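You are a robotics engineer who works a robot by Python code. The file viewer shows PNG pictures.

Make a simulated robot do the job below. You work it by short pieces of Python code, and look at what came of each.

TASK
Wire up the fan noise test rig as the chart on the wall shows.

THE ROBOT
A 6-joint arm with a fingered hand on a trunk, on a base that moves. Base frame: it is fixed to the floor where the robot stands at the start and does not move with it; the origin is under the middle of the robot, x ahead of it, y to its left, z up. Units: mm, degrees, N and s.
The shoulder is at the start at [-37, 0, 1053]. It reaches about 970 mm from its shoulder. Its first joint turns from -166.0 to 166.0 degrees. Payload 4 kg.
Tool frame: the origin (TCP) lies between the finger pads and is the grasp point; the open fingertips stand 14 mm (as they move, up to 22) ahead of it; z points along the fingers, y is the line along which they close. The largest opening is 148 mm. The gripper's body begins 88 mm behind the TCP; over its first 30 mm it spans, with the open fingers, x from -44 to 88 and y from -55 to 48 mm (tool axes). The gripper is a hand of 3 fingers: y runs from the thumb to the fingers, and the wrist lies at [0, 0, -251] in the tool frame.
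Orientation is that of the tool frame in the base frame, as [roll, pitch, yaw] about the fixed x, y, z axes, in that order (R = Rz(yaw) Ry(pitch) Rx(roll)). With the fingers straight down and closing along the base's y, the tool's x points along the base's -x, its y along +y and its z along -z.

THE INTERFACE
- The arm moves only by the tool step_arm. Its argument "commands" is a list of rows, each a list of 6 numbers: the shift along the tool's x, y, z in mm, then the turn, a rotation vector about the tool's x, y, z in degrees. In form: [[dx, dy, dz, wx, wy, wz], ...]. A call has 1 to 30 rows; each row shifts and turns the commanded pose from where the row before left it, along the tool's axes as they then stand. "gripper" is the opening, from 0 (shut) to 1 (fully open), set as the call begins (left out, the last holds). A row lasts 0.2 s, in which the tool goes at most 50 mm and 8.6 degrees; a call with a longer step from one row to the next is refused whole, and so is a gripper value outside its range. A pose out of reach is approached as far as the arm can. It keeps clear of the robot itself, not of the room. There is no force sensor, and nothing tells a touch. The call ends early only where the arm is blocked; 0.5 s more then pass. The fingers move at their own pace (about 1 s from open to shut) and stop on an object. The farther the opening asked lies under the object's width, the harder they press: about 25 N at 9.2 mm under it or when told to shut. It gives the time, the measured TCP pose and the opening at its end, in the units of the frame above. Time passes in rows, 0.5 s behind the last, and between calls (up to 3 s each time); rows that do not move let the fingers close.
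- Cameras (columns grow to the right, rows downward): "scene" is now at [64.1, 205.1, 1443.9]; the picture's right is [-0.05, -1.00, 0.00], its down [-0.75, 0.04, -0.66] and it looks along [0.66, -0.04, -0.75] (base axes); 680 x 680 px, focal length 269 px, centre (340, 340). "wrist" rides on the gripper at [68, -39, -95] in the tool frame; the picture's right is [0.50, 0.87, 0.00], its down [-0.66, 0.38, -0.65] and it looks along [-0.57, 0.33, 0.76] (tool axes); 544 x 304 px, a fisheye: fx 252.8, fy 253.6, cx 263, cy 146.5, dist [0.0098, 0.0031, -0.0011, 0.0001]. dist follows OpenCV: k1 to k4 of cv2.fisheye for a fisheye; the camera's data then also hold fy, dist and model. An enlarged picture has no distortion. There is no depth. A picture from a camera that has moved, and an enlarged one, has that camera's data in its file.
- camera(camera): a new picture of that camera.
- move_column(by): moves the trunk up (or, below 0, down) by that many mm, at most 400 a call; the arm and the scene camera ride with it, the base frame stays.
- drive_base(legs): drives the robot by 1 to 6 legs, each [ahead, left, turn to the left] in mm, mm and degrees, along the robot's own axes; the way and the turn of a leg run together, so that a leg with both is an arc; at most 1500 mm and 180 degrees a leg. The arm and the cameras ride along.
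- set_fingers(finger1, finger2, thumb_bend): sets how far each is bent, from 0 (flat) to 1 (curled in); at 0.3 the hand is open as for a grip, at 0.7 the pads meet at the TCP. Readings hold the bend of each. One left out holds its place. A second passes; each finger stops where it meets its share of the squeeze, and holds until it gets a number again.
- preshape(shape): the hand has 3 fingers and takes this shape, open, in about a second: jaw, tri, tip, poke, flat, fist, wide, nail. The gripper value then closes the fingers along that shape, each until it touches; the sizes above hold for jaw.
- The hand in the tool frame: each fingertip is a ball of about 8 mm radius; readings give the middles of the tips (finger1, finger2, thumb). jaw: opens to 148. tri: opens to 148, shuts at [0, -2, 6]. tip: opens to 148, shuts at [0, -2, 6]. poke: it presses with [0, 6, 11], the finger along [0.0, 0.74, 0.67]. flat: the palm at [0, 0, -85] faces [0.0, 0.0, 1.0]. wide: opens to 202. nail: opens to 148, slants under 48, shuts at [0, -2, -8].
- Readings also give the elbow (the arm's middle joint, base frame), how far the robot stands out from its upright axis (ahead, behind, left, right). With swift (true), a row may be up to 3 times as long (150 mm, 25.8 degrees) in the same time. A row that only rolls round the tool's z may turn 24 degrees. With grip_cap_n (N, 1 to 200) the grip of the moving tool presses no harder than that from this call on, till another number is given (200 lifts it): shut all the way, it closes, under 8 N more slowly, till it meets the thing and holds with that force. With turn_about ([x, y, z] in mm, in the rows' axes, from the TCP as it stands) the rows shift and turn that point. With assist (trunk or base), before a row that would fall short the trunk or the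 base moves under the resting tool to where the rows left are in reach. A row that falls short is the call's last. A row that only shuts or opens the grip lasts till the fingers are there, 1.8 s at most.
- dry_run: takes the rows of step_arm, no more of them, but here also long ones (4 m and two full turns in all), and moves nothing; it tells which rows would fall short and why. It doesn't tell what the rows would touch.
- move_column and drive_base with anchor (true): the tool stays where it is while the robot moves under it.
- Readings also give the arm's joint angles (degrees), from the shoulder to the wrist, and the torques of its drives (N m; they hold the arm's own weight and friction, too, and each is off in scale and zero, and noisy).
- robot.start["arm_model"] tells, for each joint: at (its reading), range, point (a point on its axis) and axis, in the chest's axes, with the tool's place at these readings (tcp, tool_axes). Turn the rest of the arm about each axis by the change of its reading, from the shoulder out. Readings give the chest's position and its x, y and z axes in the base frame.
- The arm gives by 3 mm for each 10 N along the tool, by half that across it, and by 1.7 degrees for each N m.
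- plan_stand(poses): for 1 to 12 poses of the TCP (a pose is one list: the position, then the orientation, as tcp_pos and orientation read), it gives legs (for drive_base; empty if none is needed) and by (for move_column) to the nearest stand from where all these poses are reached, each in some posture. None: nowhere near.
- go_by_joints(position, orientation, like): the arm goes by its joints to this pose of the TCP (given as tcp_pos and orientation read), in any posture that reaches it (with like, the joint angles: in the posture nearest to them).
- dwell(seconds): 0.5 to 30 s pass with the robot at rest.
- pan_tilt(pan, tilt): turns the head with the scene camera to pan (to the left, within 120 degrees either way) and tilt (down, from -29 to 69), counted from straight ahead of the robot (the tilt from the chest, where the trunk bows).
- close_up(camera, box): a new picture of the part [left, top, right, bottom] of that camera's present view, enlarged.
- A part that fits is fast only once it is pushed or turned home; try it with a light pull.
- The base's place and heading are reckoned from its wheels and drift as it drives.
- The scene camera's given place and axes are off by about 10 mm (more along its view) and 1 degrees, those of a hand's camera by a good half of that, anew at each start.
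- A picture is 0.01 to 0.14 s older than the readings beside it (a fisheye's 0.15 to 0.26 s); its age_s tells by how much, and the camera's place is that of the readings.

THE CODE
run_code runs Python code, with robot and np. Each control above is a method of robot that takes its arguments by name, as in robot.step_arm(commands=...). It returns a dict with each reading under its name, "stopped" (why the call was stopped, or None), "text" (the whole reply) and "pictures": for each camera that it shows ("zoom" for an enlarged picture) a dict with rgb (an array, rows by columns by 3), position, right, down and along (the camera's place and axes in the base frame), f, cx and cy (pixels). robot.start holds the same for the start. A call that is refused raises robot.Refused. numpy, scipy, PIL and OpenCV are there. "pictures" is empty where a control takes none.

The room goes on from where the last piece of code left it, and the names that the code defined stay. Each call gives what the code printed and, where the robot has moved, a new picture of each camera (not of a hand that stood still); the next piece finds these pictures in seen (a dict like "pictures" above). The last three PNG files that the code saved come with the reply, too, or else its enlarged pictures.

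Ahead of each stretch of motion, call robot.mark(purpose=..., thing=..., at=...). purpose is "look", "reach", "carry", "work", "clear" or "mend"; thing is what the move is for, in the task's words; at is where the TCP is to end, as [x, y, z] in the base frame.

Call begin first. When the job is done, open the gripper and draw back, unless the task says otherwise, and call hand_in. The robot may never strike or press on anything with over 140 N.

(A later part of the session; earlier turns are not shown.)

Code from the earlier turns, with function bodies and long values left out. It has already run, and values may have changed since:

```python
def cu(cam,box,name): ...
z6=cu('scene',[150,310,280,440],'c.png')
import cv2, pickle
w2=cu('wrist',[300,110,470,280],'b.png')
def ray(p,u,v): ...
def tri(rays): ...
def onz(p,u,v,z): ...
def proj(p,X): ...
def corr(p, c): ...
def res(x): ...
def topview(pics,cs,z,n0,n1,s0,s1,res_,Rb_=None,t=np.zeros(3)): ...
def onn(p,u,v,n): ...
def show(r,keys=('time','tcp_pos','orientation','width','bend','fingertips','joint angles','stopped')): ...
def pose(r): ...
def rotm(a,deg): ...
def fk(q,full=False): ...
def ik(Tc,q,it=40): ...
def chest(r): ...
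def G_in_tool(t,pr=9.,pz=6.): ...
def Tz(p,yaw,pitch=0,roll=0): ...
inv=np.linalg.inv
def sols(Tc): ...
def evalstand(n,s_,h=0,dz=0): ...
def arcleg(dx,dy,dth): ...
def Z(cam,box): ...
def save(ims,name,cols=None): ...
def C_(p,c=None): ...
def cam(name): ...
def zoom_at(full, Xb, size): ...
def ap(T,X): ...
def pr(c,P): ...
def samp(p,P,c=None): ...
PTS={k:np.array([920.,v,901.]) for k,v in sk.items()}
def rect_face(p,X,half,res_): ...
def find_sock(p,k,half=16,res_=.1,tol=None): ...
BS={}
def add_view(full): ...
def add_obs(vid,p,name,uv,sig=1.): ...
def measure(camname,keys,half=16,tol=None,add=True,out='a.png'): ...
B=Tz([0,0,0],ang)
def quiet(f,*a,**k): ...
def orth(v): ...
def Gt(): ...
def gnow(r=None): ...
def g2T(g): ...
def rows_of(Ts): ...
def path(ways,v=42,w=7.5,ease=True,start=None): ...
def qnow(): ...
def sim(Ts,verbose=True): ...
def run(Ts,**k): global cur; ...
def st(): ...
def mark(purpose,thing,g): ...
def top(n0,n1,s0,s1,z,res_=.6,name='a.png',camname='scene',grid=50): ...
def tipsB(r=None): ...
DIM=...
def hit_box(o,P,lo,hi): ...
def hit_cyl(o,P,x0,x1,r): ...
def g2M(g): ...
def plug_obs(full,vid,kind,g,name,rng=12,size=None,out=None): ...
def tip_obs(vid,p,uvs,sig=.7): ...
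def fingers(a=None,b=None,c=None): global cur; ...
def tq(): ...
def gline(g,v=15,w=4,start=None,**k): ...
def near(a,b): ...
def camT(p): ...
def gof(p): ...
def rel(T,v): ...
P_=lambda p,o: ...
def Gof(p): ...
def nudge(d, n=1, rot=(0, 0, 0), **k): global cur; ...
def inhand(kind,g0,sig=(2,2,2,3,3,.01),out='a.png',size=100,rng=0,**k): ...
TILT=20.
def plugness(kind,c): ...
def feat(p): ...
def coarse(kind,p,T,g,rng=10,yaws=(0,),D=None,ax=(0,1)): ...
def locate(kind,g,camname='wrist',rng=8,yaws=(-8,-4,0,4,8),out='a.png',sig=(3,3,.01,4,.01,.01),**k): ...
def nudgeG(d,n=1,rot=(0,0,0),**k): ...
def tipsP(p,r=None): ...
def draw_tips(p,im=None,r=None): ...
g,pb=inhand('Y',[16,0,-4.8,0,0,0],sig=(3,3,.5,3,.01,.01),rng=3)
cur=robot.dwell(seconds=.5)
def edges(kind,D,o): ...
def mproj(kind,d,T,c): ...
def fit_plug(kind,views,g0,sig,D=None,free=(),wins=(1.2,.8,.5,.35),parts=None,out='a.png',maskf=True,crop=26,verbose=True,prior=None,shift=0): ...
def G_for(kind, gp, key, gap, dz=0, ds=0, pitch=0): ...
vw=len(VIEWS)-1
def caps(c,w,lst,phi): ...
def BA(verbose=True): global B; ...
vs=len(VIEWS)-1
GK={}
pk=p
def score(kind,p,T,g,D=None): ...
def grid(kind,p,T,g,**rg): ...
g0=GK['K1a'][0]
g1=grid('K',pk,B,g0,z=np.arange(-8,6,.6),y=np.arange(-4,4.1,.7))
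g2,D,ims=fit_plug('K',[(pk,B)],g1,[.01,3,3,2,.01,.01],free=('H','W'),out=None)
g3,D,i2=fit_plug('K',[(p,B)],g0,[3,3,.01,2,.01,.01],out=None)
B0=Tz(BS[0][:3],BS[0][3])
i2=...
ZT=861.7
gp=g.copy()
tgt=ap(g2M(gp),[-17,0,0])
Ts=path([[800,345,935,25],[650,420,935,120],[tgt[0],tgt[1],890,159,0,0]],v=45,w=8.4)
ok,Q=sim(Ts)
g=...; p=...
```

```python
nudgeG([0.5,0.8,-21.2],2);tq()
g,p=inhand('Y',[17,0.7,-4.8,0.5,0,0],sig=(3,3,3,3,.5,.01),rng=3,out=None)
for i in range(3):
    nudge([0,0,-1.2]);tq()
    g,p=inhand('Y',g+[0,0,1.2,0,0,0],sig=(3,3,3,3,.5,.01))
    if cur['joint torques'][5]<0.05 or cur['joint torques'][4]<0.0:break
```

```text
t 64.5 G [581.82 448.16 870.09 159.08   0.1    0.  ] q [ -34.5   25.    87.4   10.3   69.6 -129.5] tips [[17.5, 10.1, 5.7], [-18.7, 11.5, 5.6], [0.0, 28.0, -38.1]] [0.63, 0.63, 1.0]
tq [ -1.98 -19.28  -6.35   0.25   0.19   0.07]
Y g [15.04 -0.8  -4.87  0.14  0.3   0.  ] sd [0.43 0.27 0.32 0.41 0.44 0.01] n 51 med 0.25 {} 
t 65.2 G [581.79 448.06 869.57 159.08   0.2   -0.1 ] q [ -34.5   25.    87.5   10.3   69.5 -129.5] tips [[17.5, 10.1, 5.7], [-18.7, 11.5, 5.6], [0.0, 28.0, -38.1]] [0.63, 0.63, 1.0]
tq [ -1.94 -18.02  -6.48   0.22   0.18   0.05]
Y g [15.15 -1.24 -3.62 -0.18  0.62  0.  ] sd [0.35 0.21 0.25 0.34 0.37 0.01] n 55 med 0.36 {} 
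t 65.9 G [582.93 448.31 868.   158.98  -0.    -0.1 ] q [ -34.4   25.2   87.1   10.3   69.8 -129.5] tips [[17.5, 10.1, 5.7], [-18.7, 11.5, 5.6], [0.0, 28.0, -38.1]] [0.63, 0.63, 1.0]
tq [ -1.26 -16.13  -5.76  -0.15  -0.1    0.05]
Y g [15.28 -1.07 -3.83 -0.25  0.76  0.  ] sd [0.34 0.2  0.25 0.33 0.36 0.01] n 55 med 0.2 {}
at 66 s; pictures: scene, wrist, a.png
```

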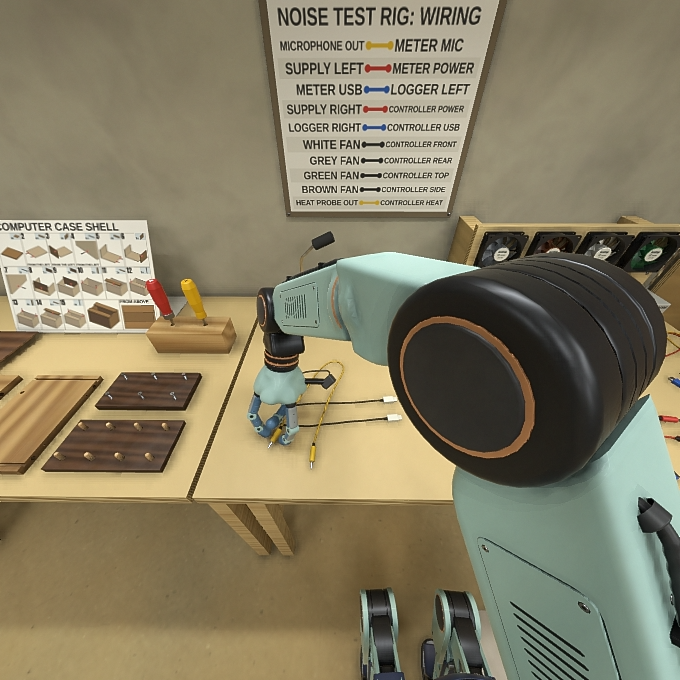

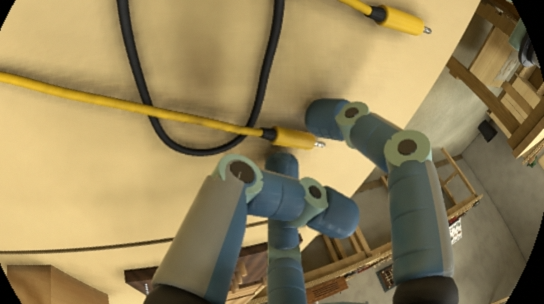

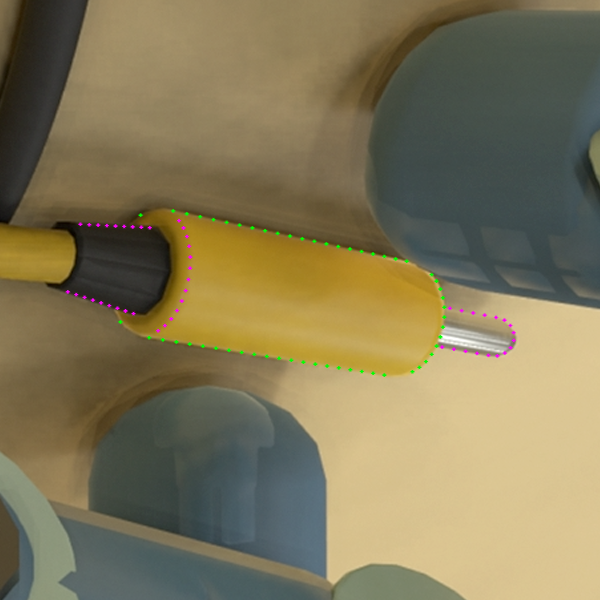

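```python
nudgeG([-1.,-1.,1.8]);tq()
fingers(.69,None,.69);tq()
cur=robot.dwell(seconds=.5);st();tq()
def both(name='b.png'):
    tw=Z('wrist',[235,80,355,200]);fs_=cam('scene');ts=zoom_at(fs_,(pose(cur)@Gt())[:3,3],113)
    c=pr(C_(ts),(pose(cur)@Gt())[:3,3]).astype(int).clip(170,510)
    save([cv2.resize(draw_tips(tw),(680,680)),cv2.resize(ts['rgb'][c[1]-170:c[1]+170,c[0]-170:c[0]+170],(680,680),interpolation=cv2.INTER_CUBIC)],name);return tw,ts
tw,ts=both()
g,D,i3=fit_plug('Y',[(tw,Gof(tw)),(ts,Gof(tw))],[16,0,-4.6,0,0,0],[3,3,3,5,8,.01],wins=(2,1.2,.8,.5,.35),shift=2.)
```

```text
t 66.6 G [583.72 447.83 870.6  158.98   0.    -0.2 ] q [ -34.3   25.2   87.    10.3   69.8 -129.6] tips [[19.8, 11.0, 6.7], [-16.5, 9.8, 5.8], [0.0, 28.0, -38.1]] [0.63, 0.63, 1.0]
tq [ -1.49 -18.55  -5.68   0.05   0.09   0.04]
t 67.8 G [583.15 448.34 871.4  158.98  -0.    -0.1 ] q [ -34.4   25.2   86.9   10.2   70.  -129.5] tips [[17.7, 10.1, 7.5], [-17.4, 8.6, 5.8], [-1.1, 29.6, -39.3]] [0.63, 0.64, 1.0]
tips in G [[3.1, 17.7, -0.5], [1.1, -17.4, 0.6], [5.4, -1.1, 50.2]]
tq [ -1.89 -16.43  -5.92   0.04  -0.05   0.09]
t 68.3 G [583.15 448.34 871.4  158.98  -0.    -0.1 ] q [ -34.4   25.2   86.9   10.2   70.  -129.4] tips [[17.7, 10.1, 7.5], [-17.4, 8.6, 5.8], [-1.1, 29.6, -39.3]] [0.63, 0.64, 1.0]
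tq [ -1.91 -16.99  -5.78   0.13  -0.15   0.04]
Y g [16.38 -0.09 -4.01  1.2  -1.05  0.  ] sd [0.34 0.2  0.24 0.23 0.29 0.01] n 167 med 0.4 {} [ 0.71 -0.98]
at 68 s; pictures: scene, wrist, b.png, a.png
```

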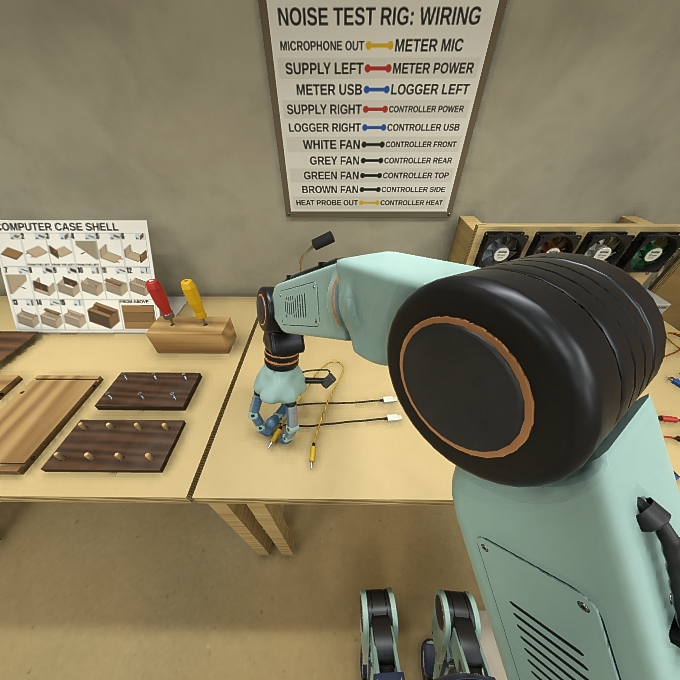

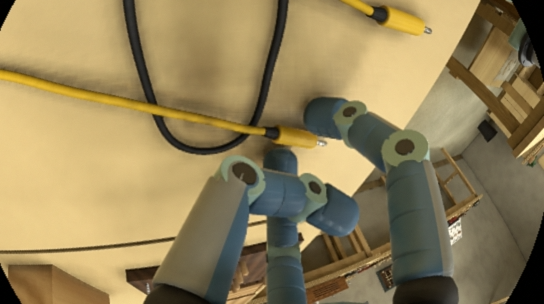

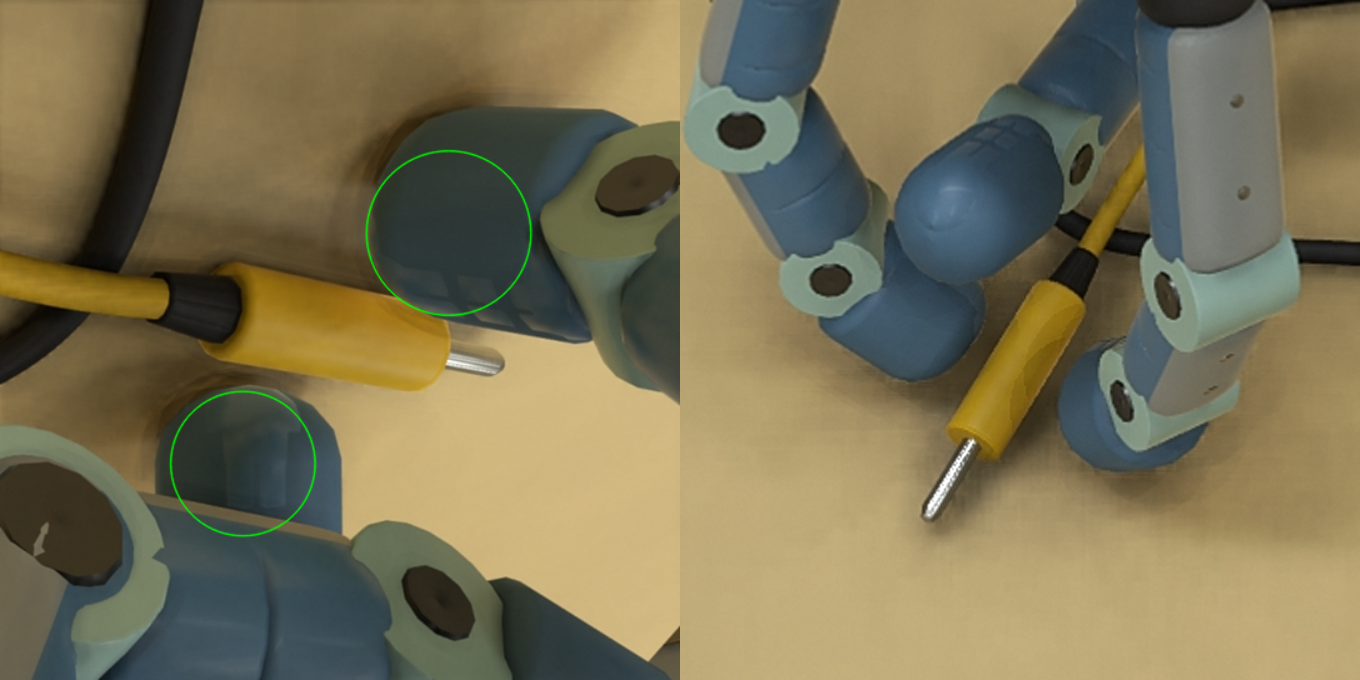

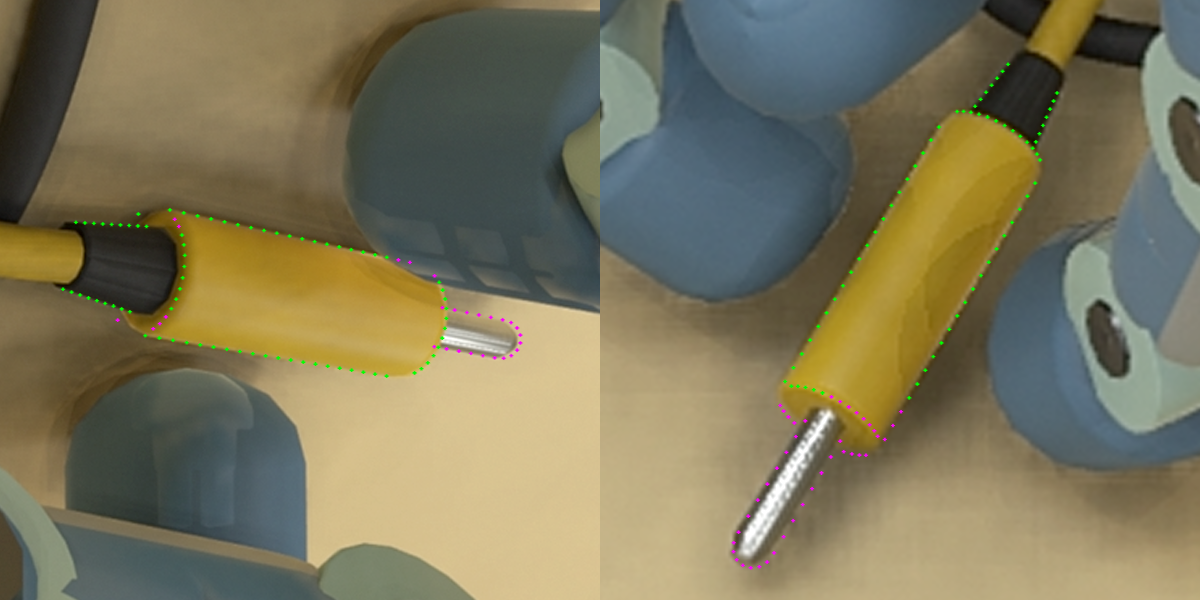

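```python
nudge([0,0,1.4],4);tq()
tw,ts=both()
g,D,i3=fit_plug('Y',[(tw,Gof(tw)),(ts,Gof(tw))],[16,0,-5.2,0,0,0],[3,3,3,5,8,.01],wins=(2,1.2,.8,.5,.35),shift=2.,out=None)
```

```text
t 69.1 G [584.27 447.3  870.2  158.98  -0.    -0.1 ] q [ -34.3   25.2   86.7   10.2   70.1 -129.5] tips [[17.7, 10.1, 7.5], [-17.4, 8.6, 5.8], [-1.1, 29.6, -39.3]] [0.63, 0.64, 1.0]
tq [ -1.98 -19.02  -6.17   0.16   0.1    0.08]
Y g [17.31 -0.08 -4.27  1.11 -0.99  0.  ] sd [0.34 0.2  0.24 0.23 0.29 0.01] n 167 med 0.4 {} [-0.91 -0.18]
at 69 s; pictures: scene, wrist, b.png
```

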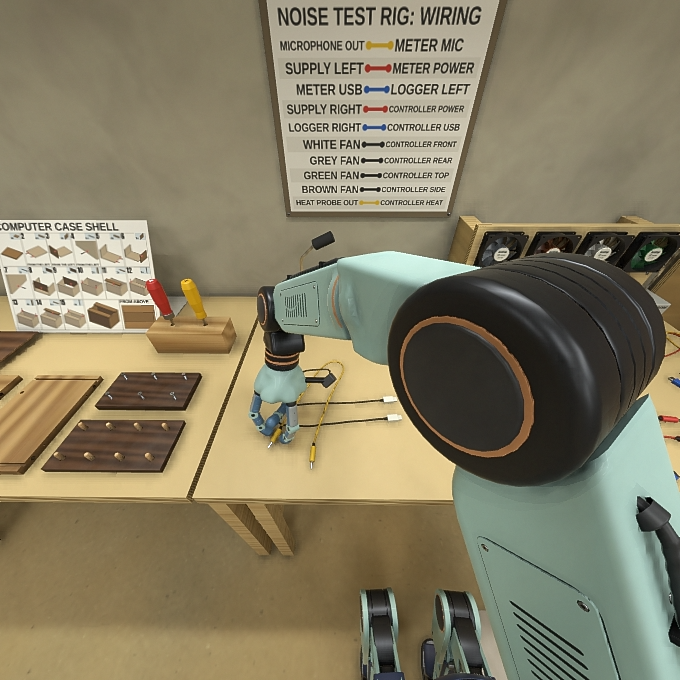

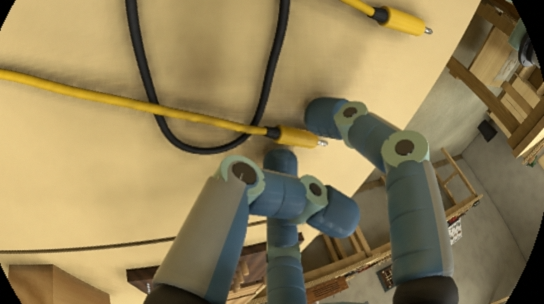

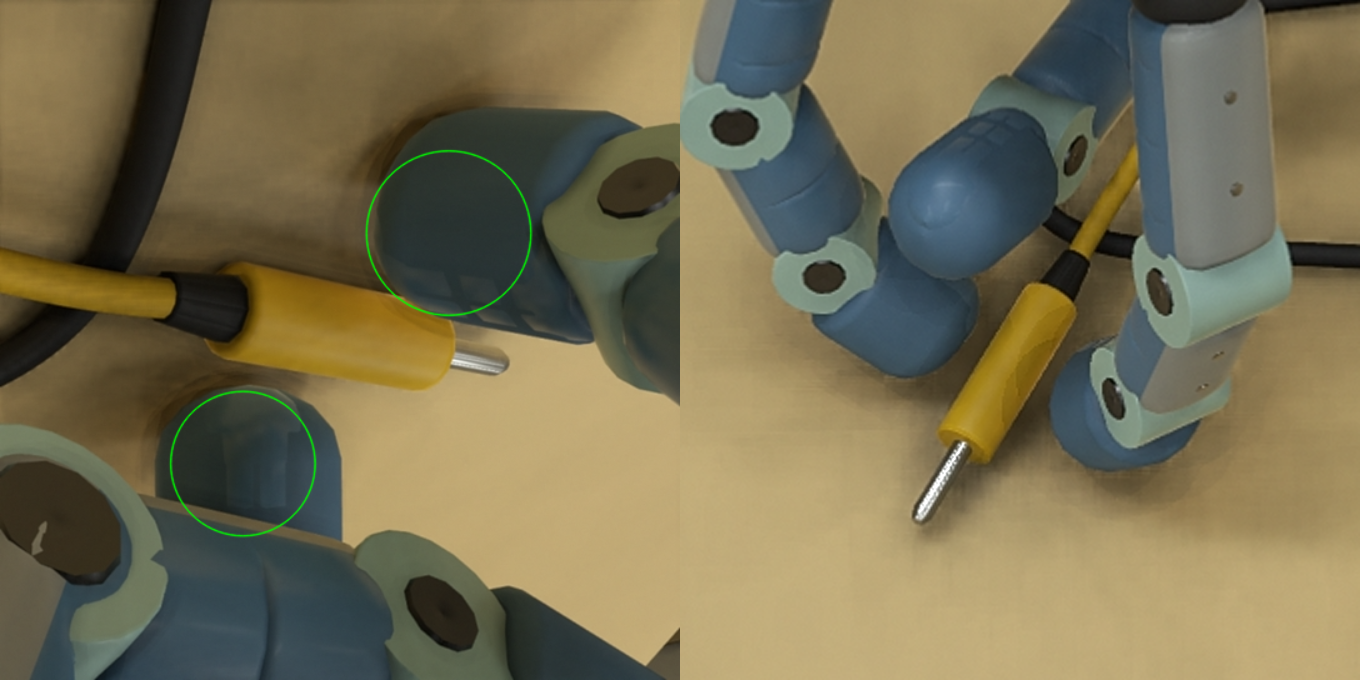

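```python
nudge([0,0,1.0],2);tq()
fingers(.69,None,.69);tq()
cur=robot.dwell(seconds=.5);st();tq()
tw,ts=both()
g,D,i3=fit_plug('Y',[(tw,Gof(tw)),(ts,Gof(tw))],[17,0,-5.2,0,0,0],[3,3,3,5,8,.01],wins=(2,1.2,.8,.5,.35),shift=2.)
```

```text
t 70.0 G [584.48 448.47 870.89 159.18   0.1   -0.1 ] q [ -34.4   25.2   86.7   10.2   70.1 -129.5] tips [[17.9, 9.0, 6.9], [-15.7, 9.2, 5.9], [-0.9, 29.3, -37.4]] [0.63, 0.64, 1.0]
tq [ -1.69 -19.62  -6.41   0.32   0.16   0.01]
t 71.2 G [584.41 448.28 871.29 159.18   0.1   -0.1 ] q [ -34.3   25.1   86.7   10.2   70.2 -129.5] tips [[11.8, 6.8, 7.0], [-10.7, 6.2, 6.8], [-0.1, 28.1, -38.9]] [0.66, 0.67, 1.0]
tips in G [[-0.2, 11.8, -1.1], [-0.9, -10.7, -1.2], [4.1, -0.1, 49.3]]
tq [ -1.77 -18.73  -6.62   0.18   0.15   0.07]
t 71.7 G [584.65 448.67 870.8  158.88  -0.    -0.1 ] q [ -34.3   25.1   86.6   10.3   70.3 -129.4] tips [[11.5, 5.8, 6.9], [-10.0, 5.0, 6.9], [0.3, 27.4, -39.3]] [0.67, 0.68, 1.0]
tq [ -1.55 -17.35  -6.37   0.03  -0.16   0.04]
Y g [16.96  0.59 -6.41 -1.46 -1.15  0.  ] sd [0.41 0.3  0.33 0.27 0.36 0.01] n 126 med 0.75 {} [ 1.32 -1.95]
at 72 s; pictures: scene, wrist, b.png, a.png
```

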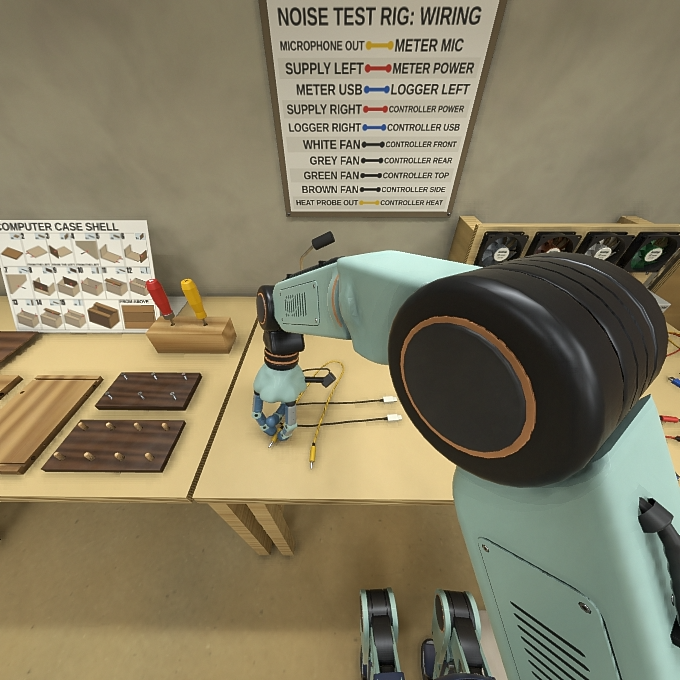

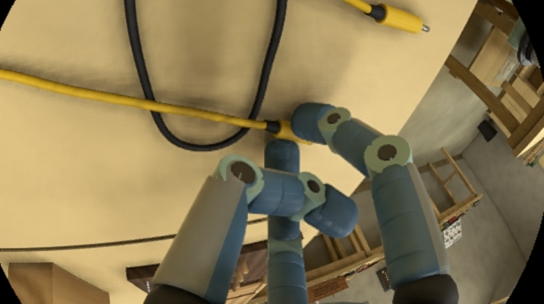

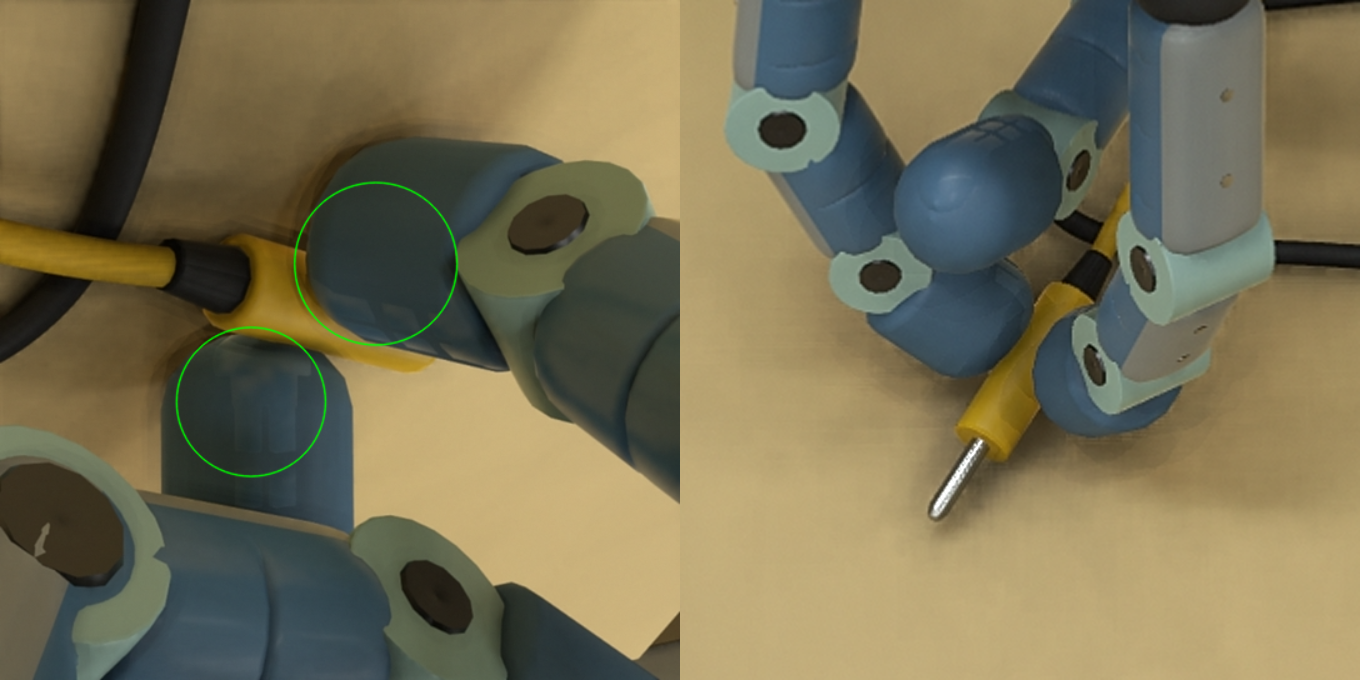

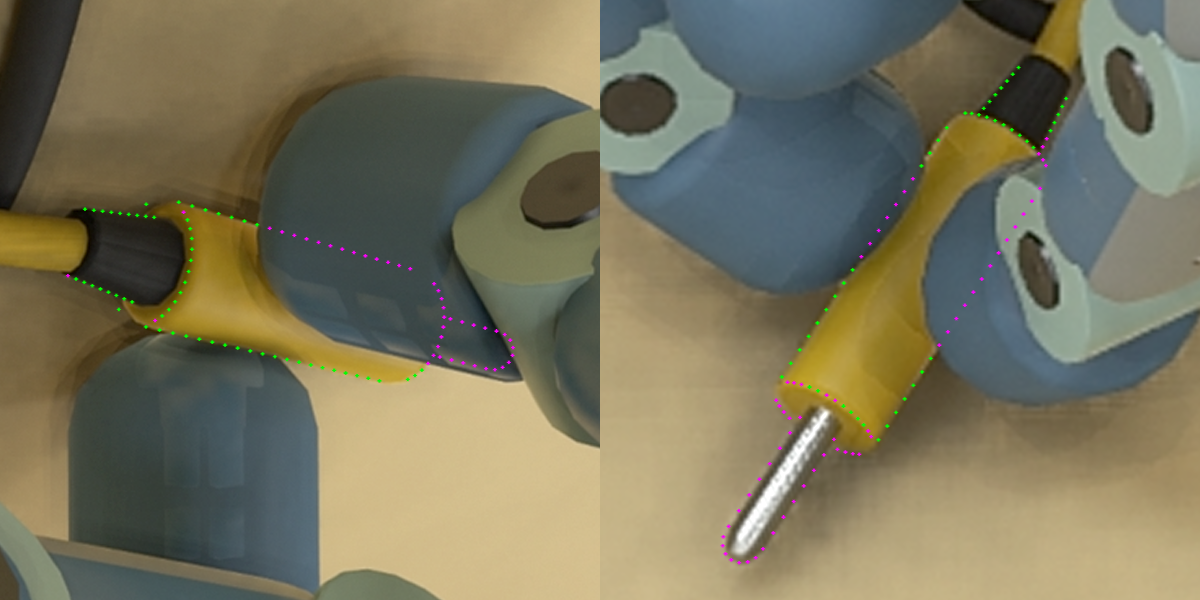

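```python
mark('carry','yellow plug to METER MIC',[903,331,900,0])
def fit2(kind,g0,out='a.png',sig=(3,3,3,5,8,.01),wins=(2,1.2,.8,.5,.35),scene=True,**k):
    fw_=cam('wrist');G=Gof(fw_);X=ap(G@g2M(g0),[-14,0,0]);V=[(zoom_at(fw_,X,100),G)]
    if scene:
        ts=zoom_at(cam('scene'),X,113)
        if ts is not None:V.append((ts,G))
    g,D,ims=fit_plug(kind,V,g0,sig,wins=wins,shift=2.,out=out,**k);return g
nudge([0,0,24],6);tq()
g=fit2('Y',g,out='b.png')
cur=robot.dwell(seconds=2.);st()
g=fit2('Y',g)
```

```text
t 73.6 G [584.31 448.31 895.3  159.18  -0.    -0.  ] q [ -34.7   23.5   85.3   10.1   73.1 -128.6] tips [[9.3, 3.8, 5.9], [-9.0, 5.0, 6.4], [0.4, 26.1, -44.9]] [0.68, 0.69, 1.0]
tq [ -1.81 -18.47  -6.67   0.31   0.3    0.06]
Y g [20.02  2.33 -8.34 -3.41  3.69  0.  ] sd [1.78 1.91 2.72 1.41 3.62 0.01] n 10 med 0.89 {} [0.22 1.68]
t 75.6 G [584.22 448.35 895.2  159.18  -0.    -0.  ] q [ -34.7   23.5   85.3   10.1   73.2 -128.6] tips [[9.3, 3.8, 5.9], [-9.0, 5.0, 6.4], [0.4, 27.3, -43.3]] [0.68, 0.69, 1.0]
Y g [20.73  2.84 -8.83 -4.08  4.69  0.  ] sd [1.78 1.91 2.72 1.39 3.28 0.01] n 10 med 0.53 {} [0.1  0.41]
at 76 s; pictures: scene, wrist, b.png, a.png
```

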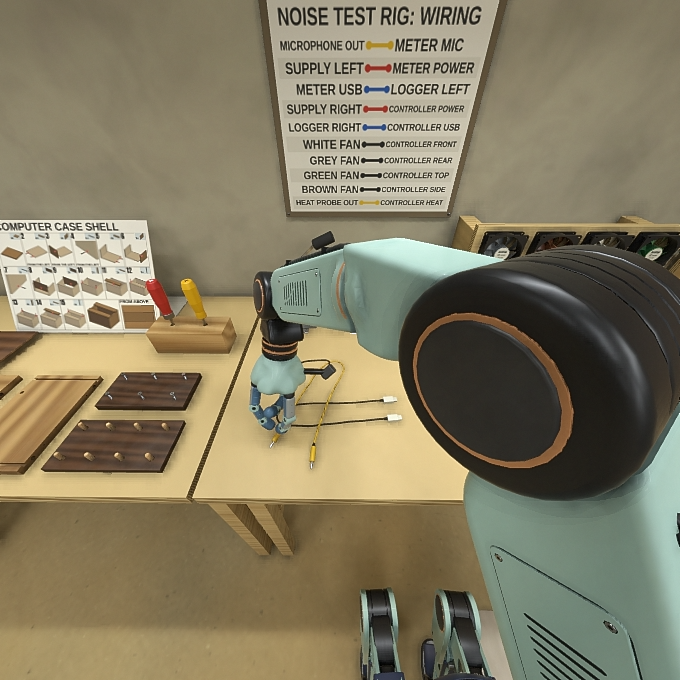

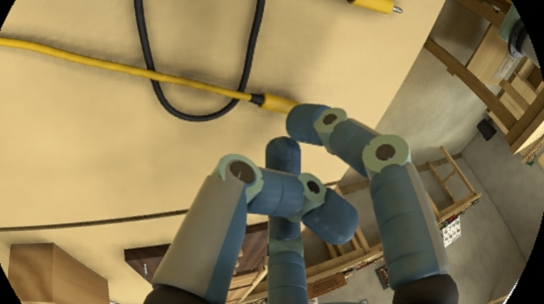

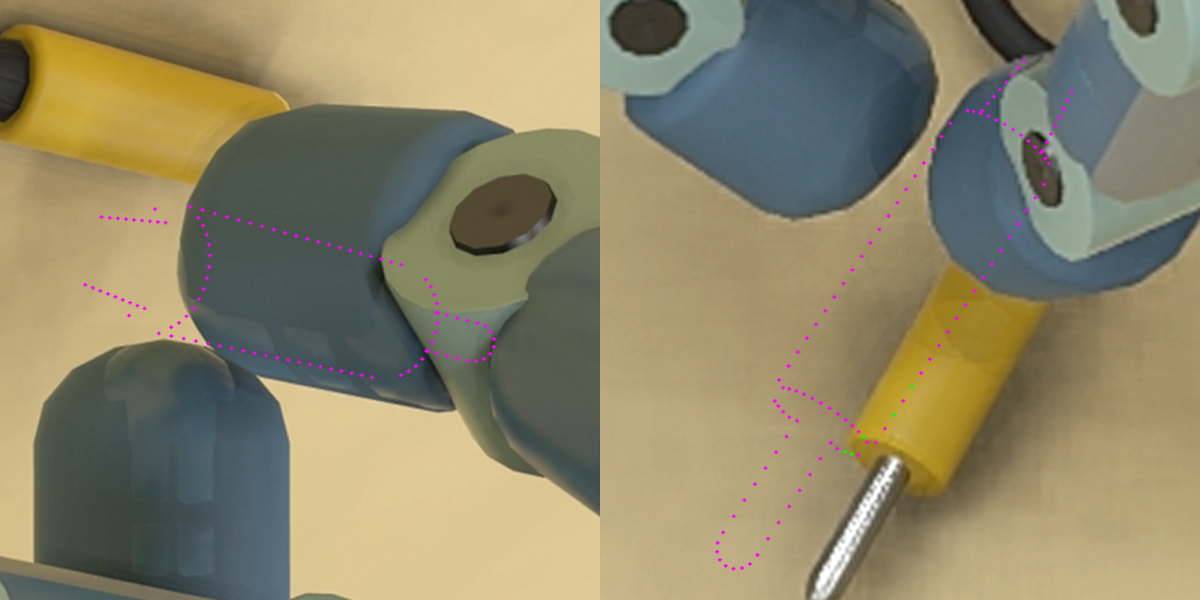

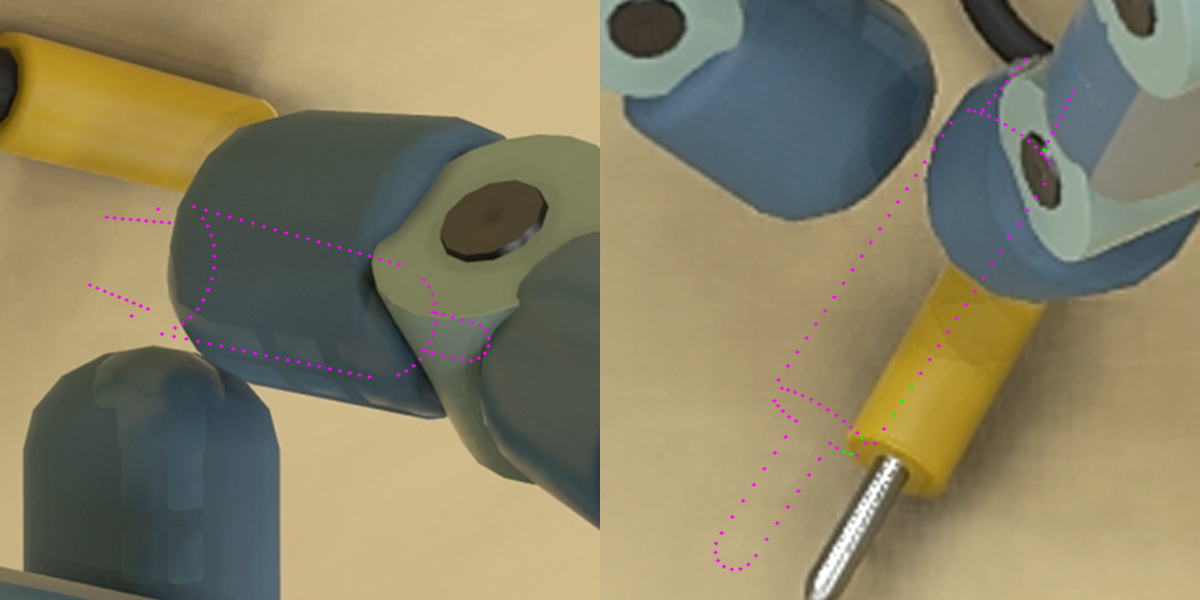

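```python
mark('mend','yellow cable, first plug',[584,448,940,159])
nudge([0,0,45],2)
cur=robot.preshape(shape='nail');st()
cur=robot.step_arm(commands=[[0]*6],gripper=0.24);st()
fingers(None,1.,None)
cur=robot.dwell(seconds=.5);st()
tw,ts=both()
```

```text
t 76.5 G [584.44 448.63 942.27 158.98   0.2   -0.2 ] q [ -35.3   21.2   81.2    9.8   79.2 -126.8] tips [[9.3, 3.8, 5.9], [-9.0, 5.0, 6.4], [0.0, 26.5, -43.4]] [0.68, 0.69, 1.0]
t 77.4 G [584.43 448.62 941.79 159.08   0.1   -0.2 ] q [ -35.3   21.2   81.2    9.8   79.2 -126.9] tips [[69.1, 39.7, 6.6], [-68.7, 39.9, 6.7], [-0.2, -77.1, 7.1]] [0.31, 0.31, 0.33]
t 80.2 G [584.33 448.65 941.79 159.08   0.1   -0.2 ] q [ -35.3   21.2   81.2    9.8   79.2 -126.9] tips [[21.8, 12.6, -8.3], [-22.5, 13.4, -7.9], [0.2, -25.9, -8.7]] [0.65, 0.65, 0.53]
t 81.5 G [584.33 448.65 941.79 159.08   0.1   -0.2 ] q [ -35.3   21.2   81.2    9.8   79.2 -126.9] tips [[21.8, 12.6, -8.3], [-22.5, 13.4, -7.9], [-0.5, -10.4, -13.1]] [0.65, 0.65, 0.61]
tips in G [[-0.0, 21.8, 15.2], [0.9, -22.5, 15.1], [-23.3, -0.5, 11.9]]
t 82.0 G [584.33 448.65 941.79 159.08   0.1   -0.2 ] q [ -35.3   21.2   81.2    9.8   79.2 -126.9] tips [[21.8, 12.6, -8.3], [-22.5, 13.4, -7.9], [0.1, -1.6, -17.6]] [0.65, 0.65, 0.93]
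at 82 s; pictures: scene, wrist, b.png
```

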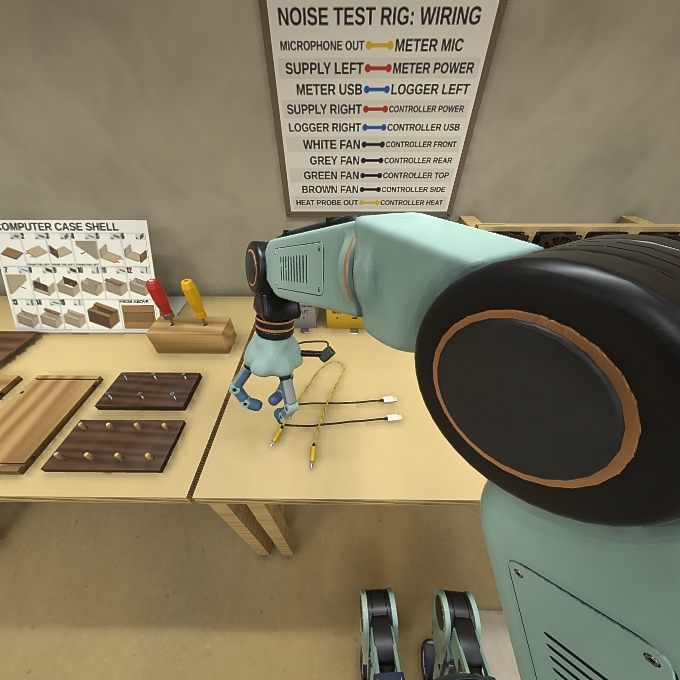

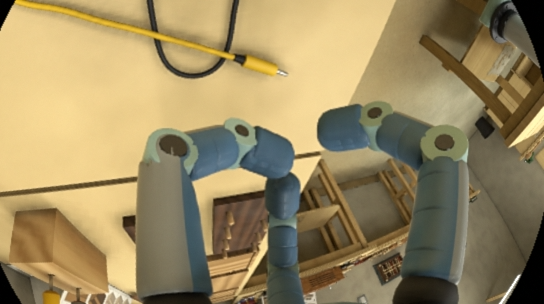

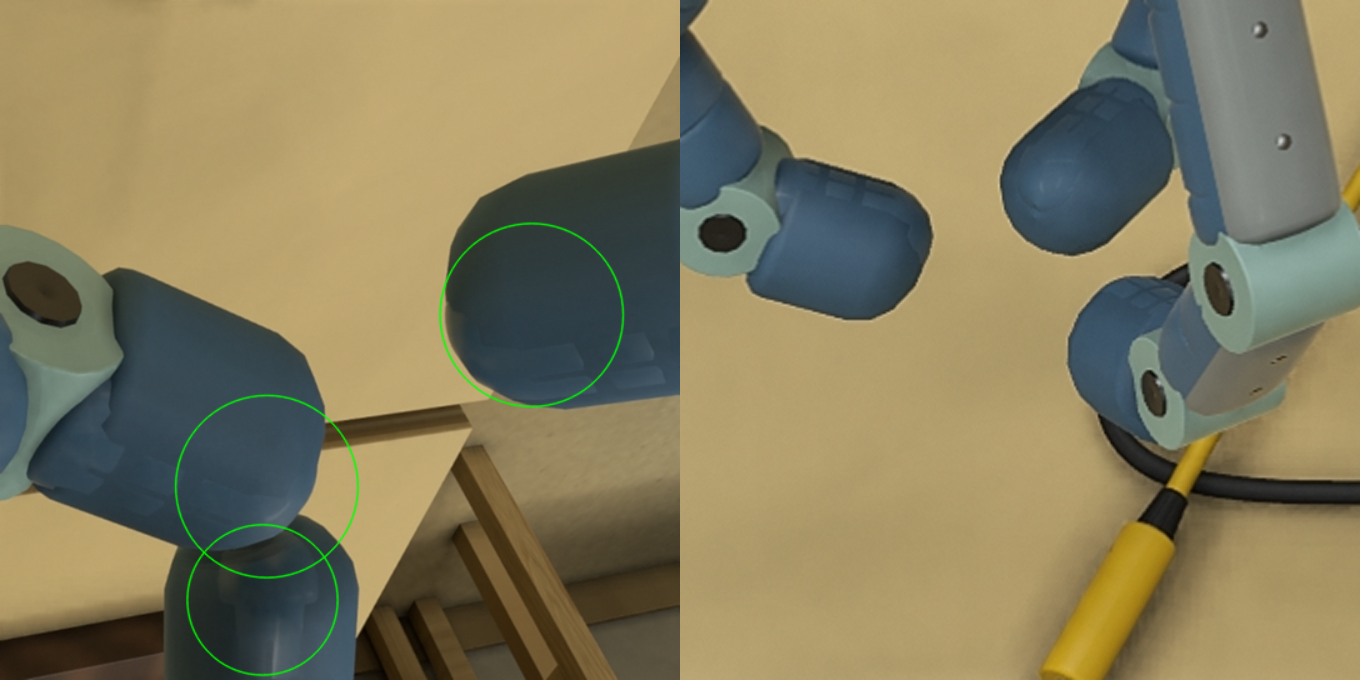

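```python
PR=6.;PZ=-10.
def Gt():return G_in_tool(TILT,PR,PZ)
cur=robot.dwell(seconds=2.);st()
gpl,p=locate('Y',[567.6,454.6,ZT+5,159],'scene',rng=8,out=None)
tgt=ap(g2M(gpl),[-20,0,0]);print(tgt)
mark('mend','yellow cable, first plug',[tgt[0],tgt[1],871,gpl[3]])
if cur['fingertips'][2][1]>22:
    gline([tgt[0],tgt[1],882,gpl[3],0,0],v=30,grip_cap_n=12);tq()
    g,p=inhand('Y',[20,0,-17,0,0,0],sig=(3,3,3,3,.5,.01),rng=5,parts=(0,2,4))
    print(ap(inv(Gt()),np.array(cur['fingertips'])))
```

```text
t 84.0 G [590.63 446.19 956.36 159.08   0.1   -0.2 ] q [ -35.3   21.2   81.2    9.8   79.2 -126.9] tips [[21.8, 12.6, -8.3], [-22.5, 13.4, -7.9], [0.0, 21.4, -35.7]] [0.65, 0.65, 1.0]
Y g [568.28 451.6  866.7  160.37   0.     0.  ] sd [0.09 0.11 0.01 0.28 0.01 0.01] n 86 med 1.43 {} 
[587.12 444.89 866.7 ]
at 84 s; pictures: scene, wrist, 354_zoom.png
```

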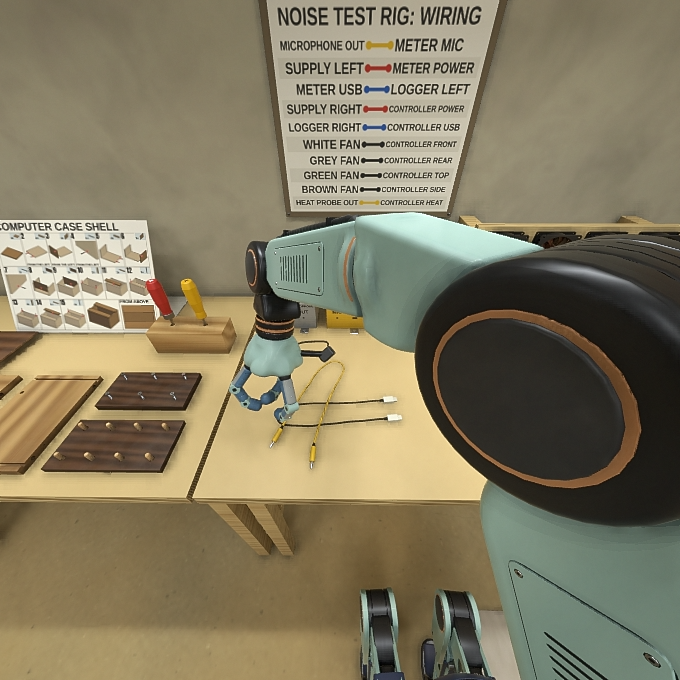

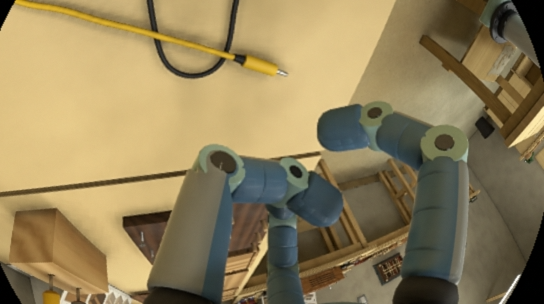

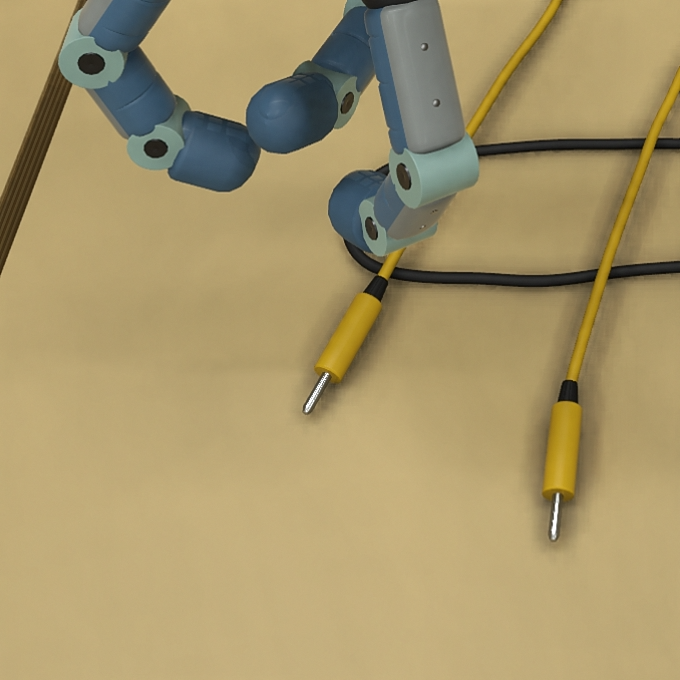

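```python
gline([tgt[0],tgt[1],876,gpl[3],0,0],v=30,grip_cap_n=12);tq()
g,p=inhand('Y',[20,0,-11,0,0,0],sig=(3,3,3,3,.5,.01),rng=5,parts=(0,2,4))
print(ap(inv(Gt()),np.array(cur['fingertips'])))
```

```text
t 85.3 G [586.   443.79 874.86 160.38  -0.1    0.  ] q [ -34.4   25.6   88.    10.1   69.1 -130.9] tips [[21.8, 12.6, -8.3], [-22.5, 13.4, -7.9], [0.0, 29.0, -37.7]] [0.65, 0.65, 1.0]
tq [ -1.81 -18.97  -6.6    0.18   0.18   0.04]
Y g [ 18.68  -1.69 -10.95  -0.09   1.13   0.  ] sd [0.31 0.19 0.21 0.24 0.24 0.01] n 81 med 0.51 {} 
[[  6.78  21.8    0.66]
 [  7.67 -22.5    0.56]
 [ 12.14   0.    33.9 ]]
at 85 s; pictures: scene, wrist, a.png
```

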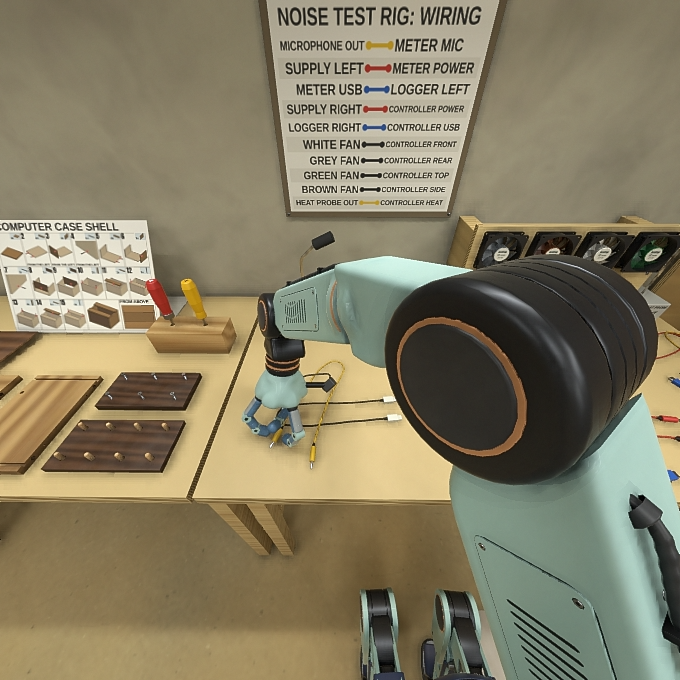

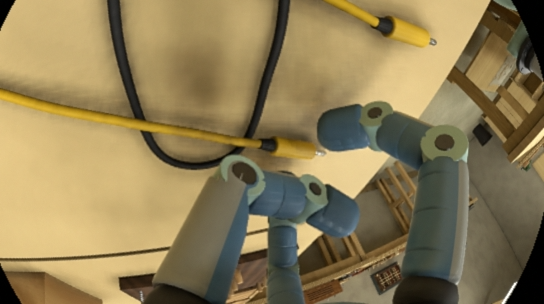

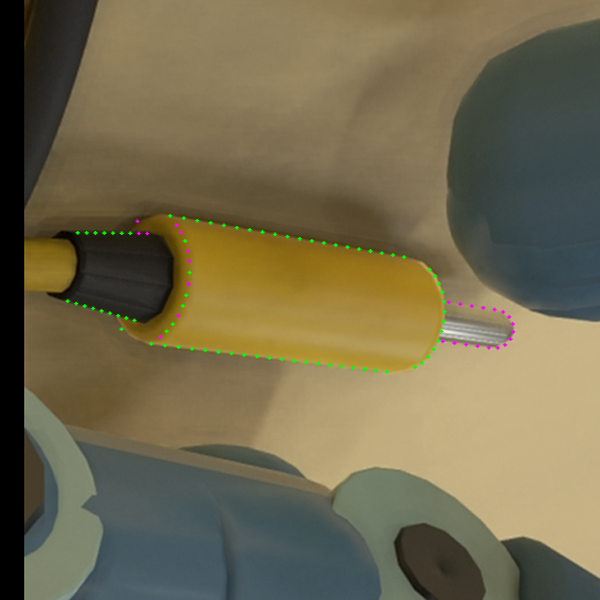

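```python
nudgeG([-1.5,-1.5,-5.],1);tq()
g,p=inhand('Y',[20.2,-.2,-6,0,1,0],sig=(3,3,3,3,.5,.01),rng=2,out=None,parts=(0,2,4))
for i in range(4):
    if cur['joint torques'][5]<0.05 or cur['joint torques'][4]<0.05:break
    nudge([0,0,-1.]);tq()
    g,p=inhand('Y',g+[0,0,.8,0,0,0],sig=(3,3,3,3,.5,.01),parts=(0,2,4))
```

```text
t 85.8 G [588.17 444.28 870.46 160.28   0.    -0.1 ] q [ -34.3   26.1   87.8   10.1   68.6 -131. ] tips [[21.8, 12.6, -8.3], [-22.5, 13.4, -7.9], [0.0, 29.0, -37.7]] [0.65, 0.65, 1.0]
tq [ -1.9  -19.3   -6.53   0.3    0.19   0.04]
Y g [19.57 -0.2  -6.55 -0.28  1.27  0.  ] sd [0.31 0.19 0.2  0.22 0.21 0.01] n 85 med 0.47 {} 
t 86.4 G [587.64 444.89 869.66 160.38  -0.    -0.1 ] q [ -34.3   26.3   87.8   10.2   68.5 -131. ] tips [[21.8, 12.6, -8.3], [-22.5, 13.4, -7.9], [0.0, 29.0, -37.7]] [0.65, 0.65, 1.0]
tq [ -1.33 -19.12  -5.99   0.19   0.27   0.01]
Y g [19.3   0.35 -4.    0.11  0.72  0.  ] sd [0.31 0.18 0.19 0.22 0.22 0.01] n 79 med 0.43 {} 
t 86.9 G [588.41 445.25 868.96 160.28   0.    -0.1 ] q [ -34.3   26.4   87.7   10.2   68.5 -131.1] tips [[21.8, 12.6, -8.3], [-22.5, 13.4, -7.9], [0.0, 29.0, -37.7]] [0.65, 0.65, 1.0]
tq [ -2.23 -18.2   -5.54   0.06   0.08   0.09]
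Y g [19.92  0.61 -3.2   1.01 -0.12  0.  ] sd [0.31 0.18 0.18 0.22 0.22 0.01] n 82 med 0.51 {} 
t 87.2 G [588.41 445.25 868.96 160.28   0.    -0.1 ] q [ -34.3   26.4   87.7   10.2   68.5 -131.1] tips [[21.8, 12.6, -8.3], [-22.5, 13.4, -7.9], [0.0, 29.0, -37.7]] [0.65, 0.65, 1.0]
tq [ -1.75 -17.81  -5.7    0.06   0.12   0.07]
Y g [20.36  0.6  -3.    1.18 -0.24  0.  ] sd [0.31 0.18 0.19 0.23 0.21 0.01] n 81 med 0.41 {} 
t 87.5 G [588.41 445.25 868.76 160.28   0.    -0.1 ] q [ -34.3   26.4   87.7   10.2   68.5 -131.1] tips [[22.2, 13.0, -8.9], [-22.5, 13.4, -7.9], [0.2, 28.9, -38.9]] [0.65, 0.65, 1.0]
tq [ -0.95 -16.12  -5.08  -0.08  -0.19   0.04]
Y g [20.43  0.57 -3.06  1.23 -0.32  0.  ] sd [0.32 0.18 0.19 0.23 0.22 0.01] n 82 med 0.41 {}
at 88 s; pictures: scene, wrist, a.png
```

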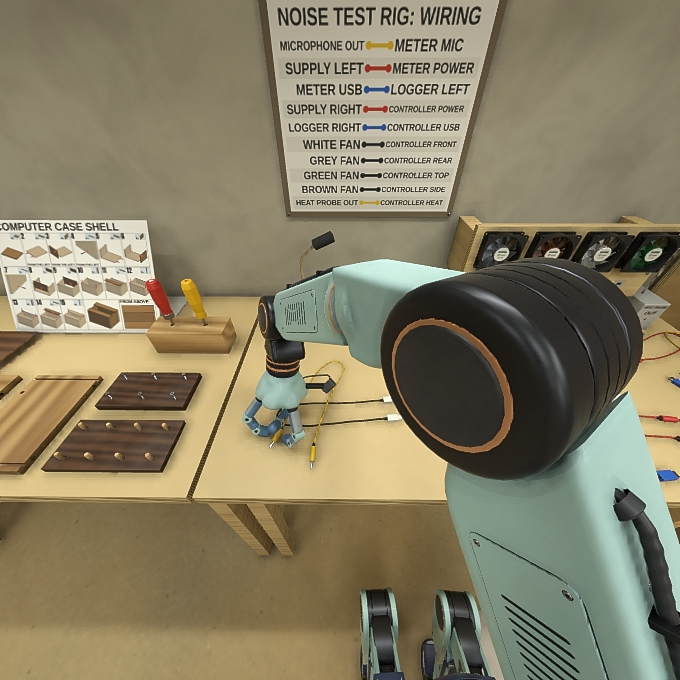

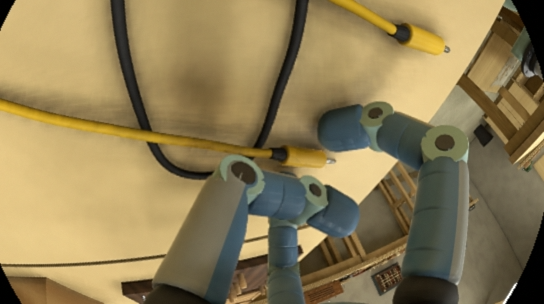

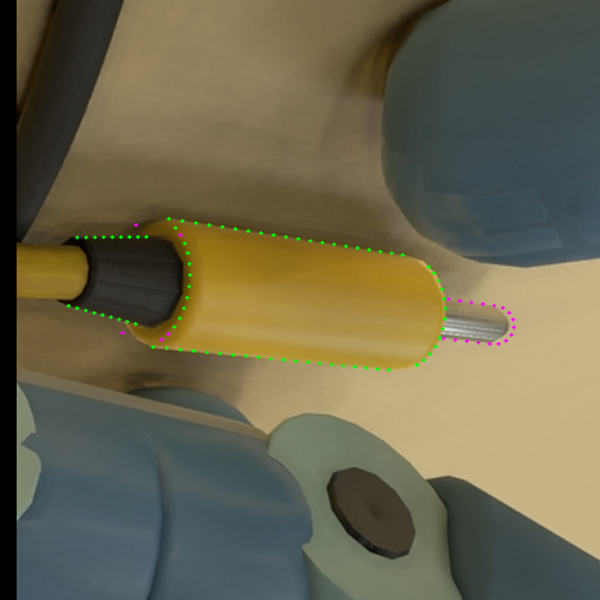

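```python
nudgeG([0,.4,2.0]);tq()
fingers(.95,None,.95);tq()
cur=robot.dwell(seconds=.5);st();tq()
tw,ts=both()
g=fit2('Y',[20,0,-3.5,0,0,0])
```

```text
t 87.9 G [588.43 445.25 868.76 160.28  -0.1   -0.1 ] q [ -34.2   26.4   87.7   10.2   68.5 -131.1] tips [[22.2, 13.0, -8.9], [-22.5, 13.4, -7.9], [0.1, 29.4, -38.3]] [0.65, 0.65, 1.0]
tq [ -1.65 -18.16  -5.91  -0.1    0.14   0.09]
t 88.8 G [587.72 444.76 870.56 160.28  -0.1   -0.1 ] q [ -34.2   26.3   87.6   10.2   68.7 -131.1] tips [[18.8, 11.4, -7.1], [-19.9, 12.0, -7.4], [0.1, 29.4, -38.3]] [0.67, 0.67, 1.0]
tips in G [[6.1, 18.8, -0.9], [6.5, -19.9, -0.4], [12.3, 0.1, 34.6]]
tq [ -1.51 -15.67  -5.1   -0.11  -0.14   0.07]
t 89.3 G [587.76 444.85 870.56 160.28  -0.1   -0.1 ] q [ -34.2   26.3   87.6   10.2   68.7 -131.1] tips [[18.8, 11.4, -7.1], [-19.9, 12.0, -7.4], [0.1, 29.4, -38.3]] [0.67, 0.67, 1.0]
tq [ -1.76 -15.85  -4.74  -0.08  -0.2    0.05]
Y g [20.58  0.32 -4.35  0.96 -0.11  0.  ] sd [0.3  0.18 0.18 0.21 0.22 0.01] n 148 med 0.56 {} [-0.66 -0.39]
at 89 s; pictures: scene, wrist, b.png, a.png
```

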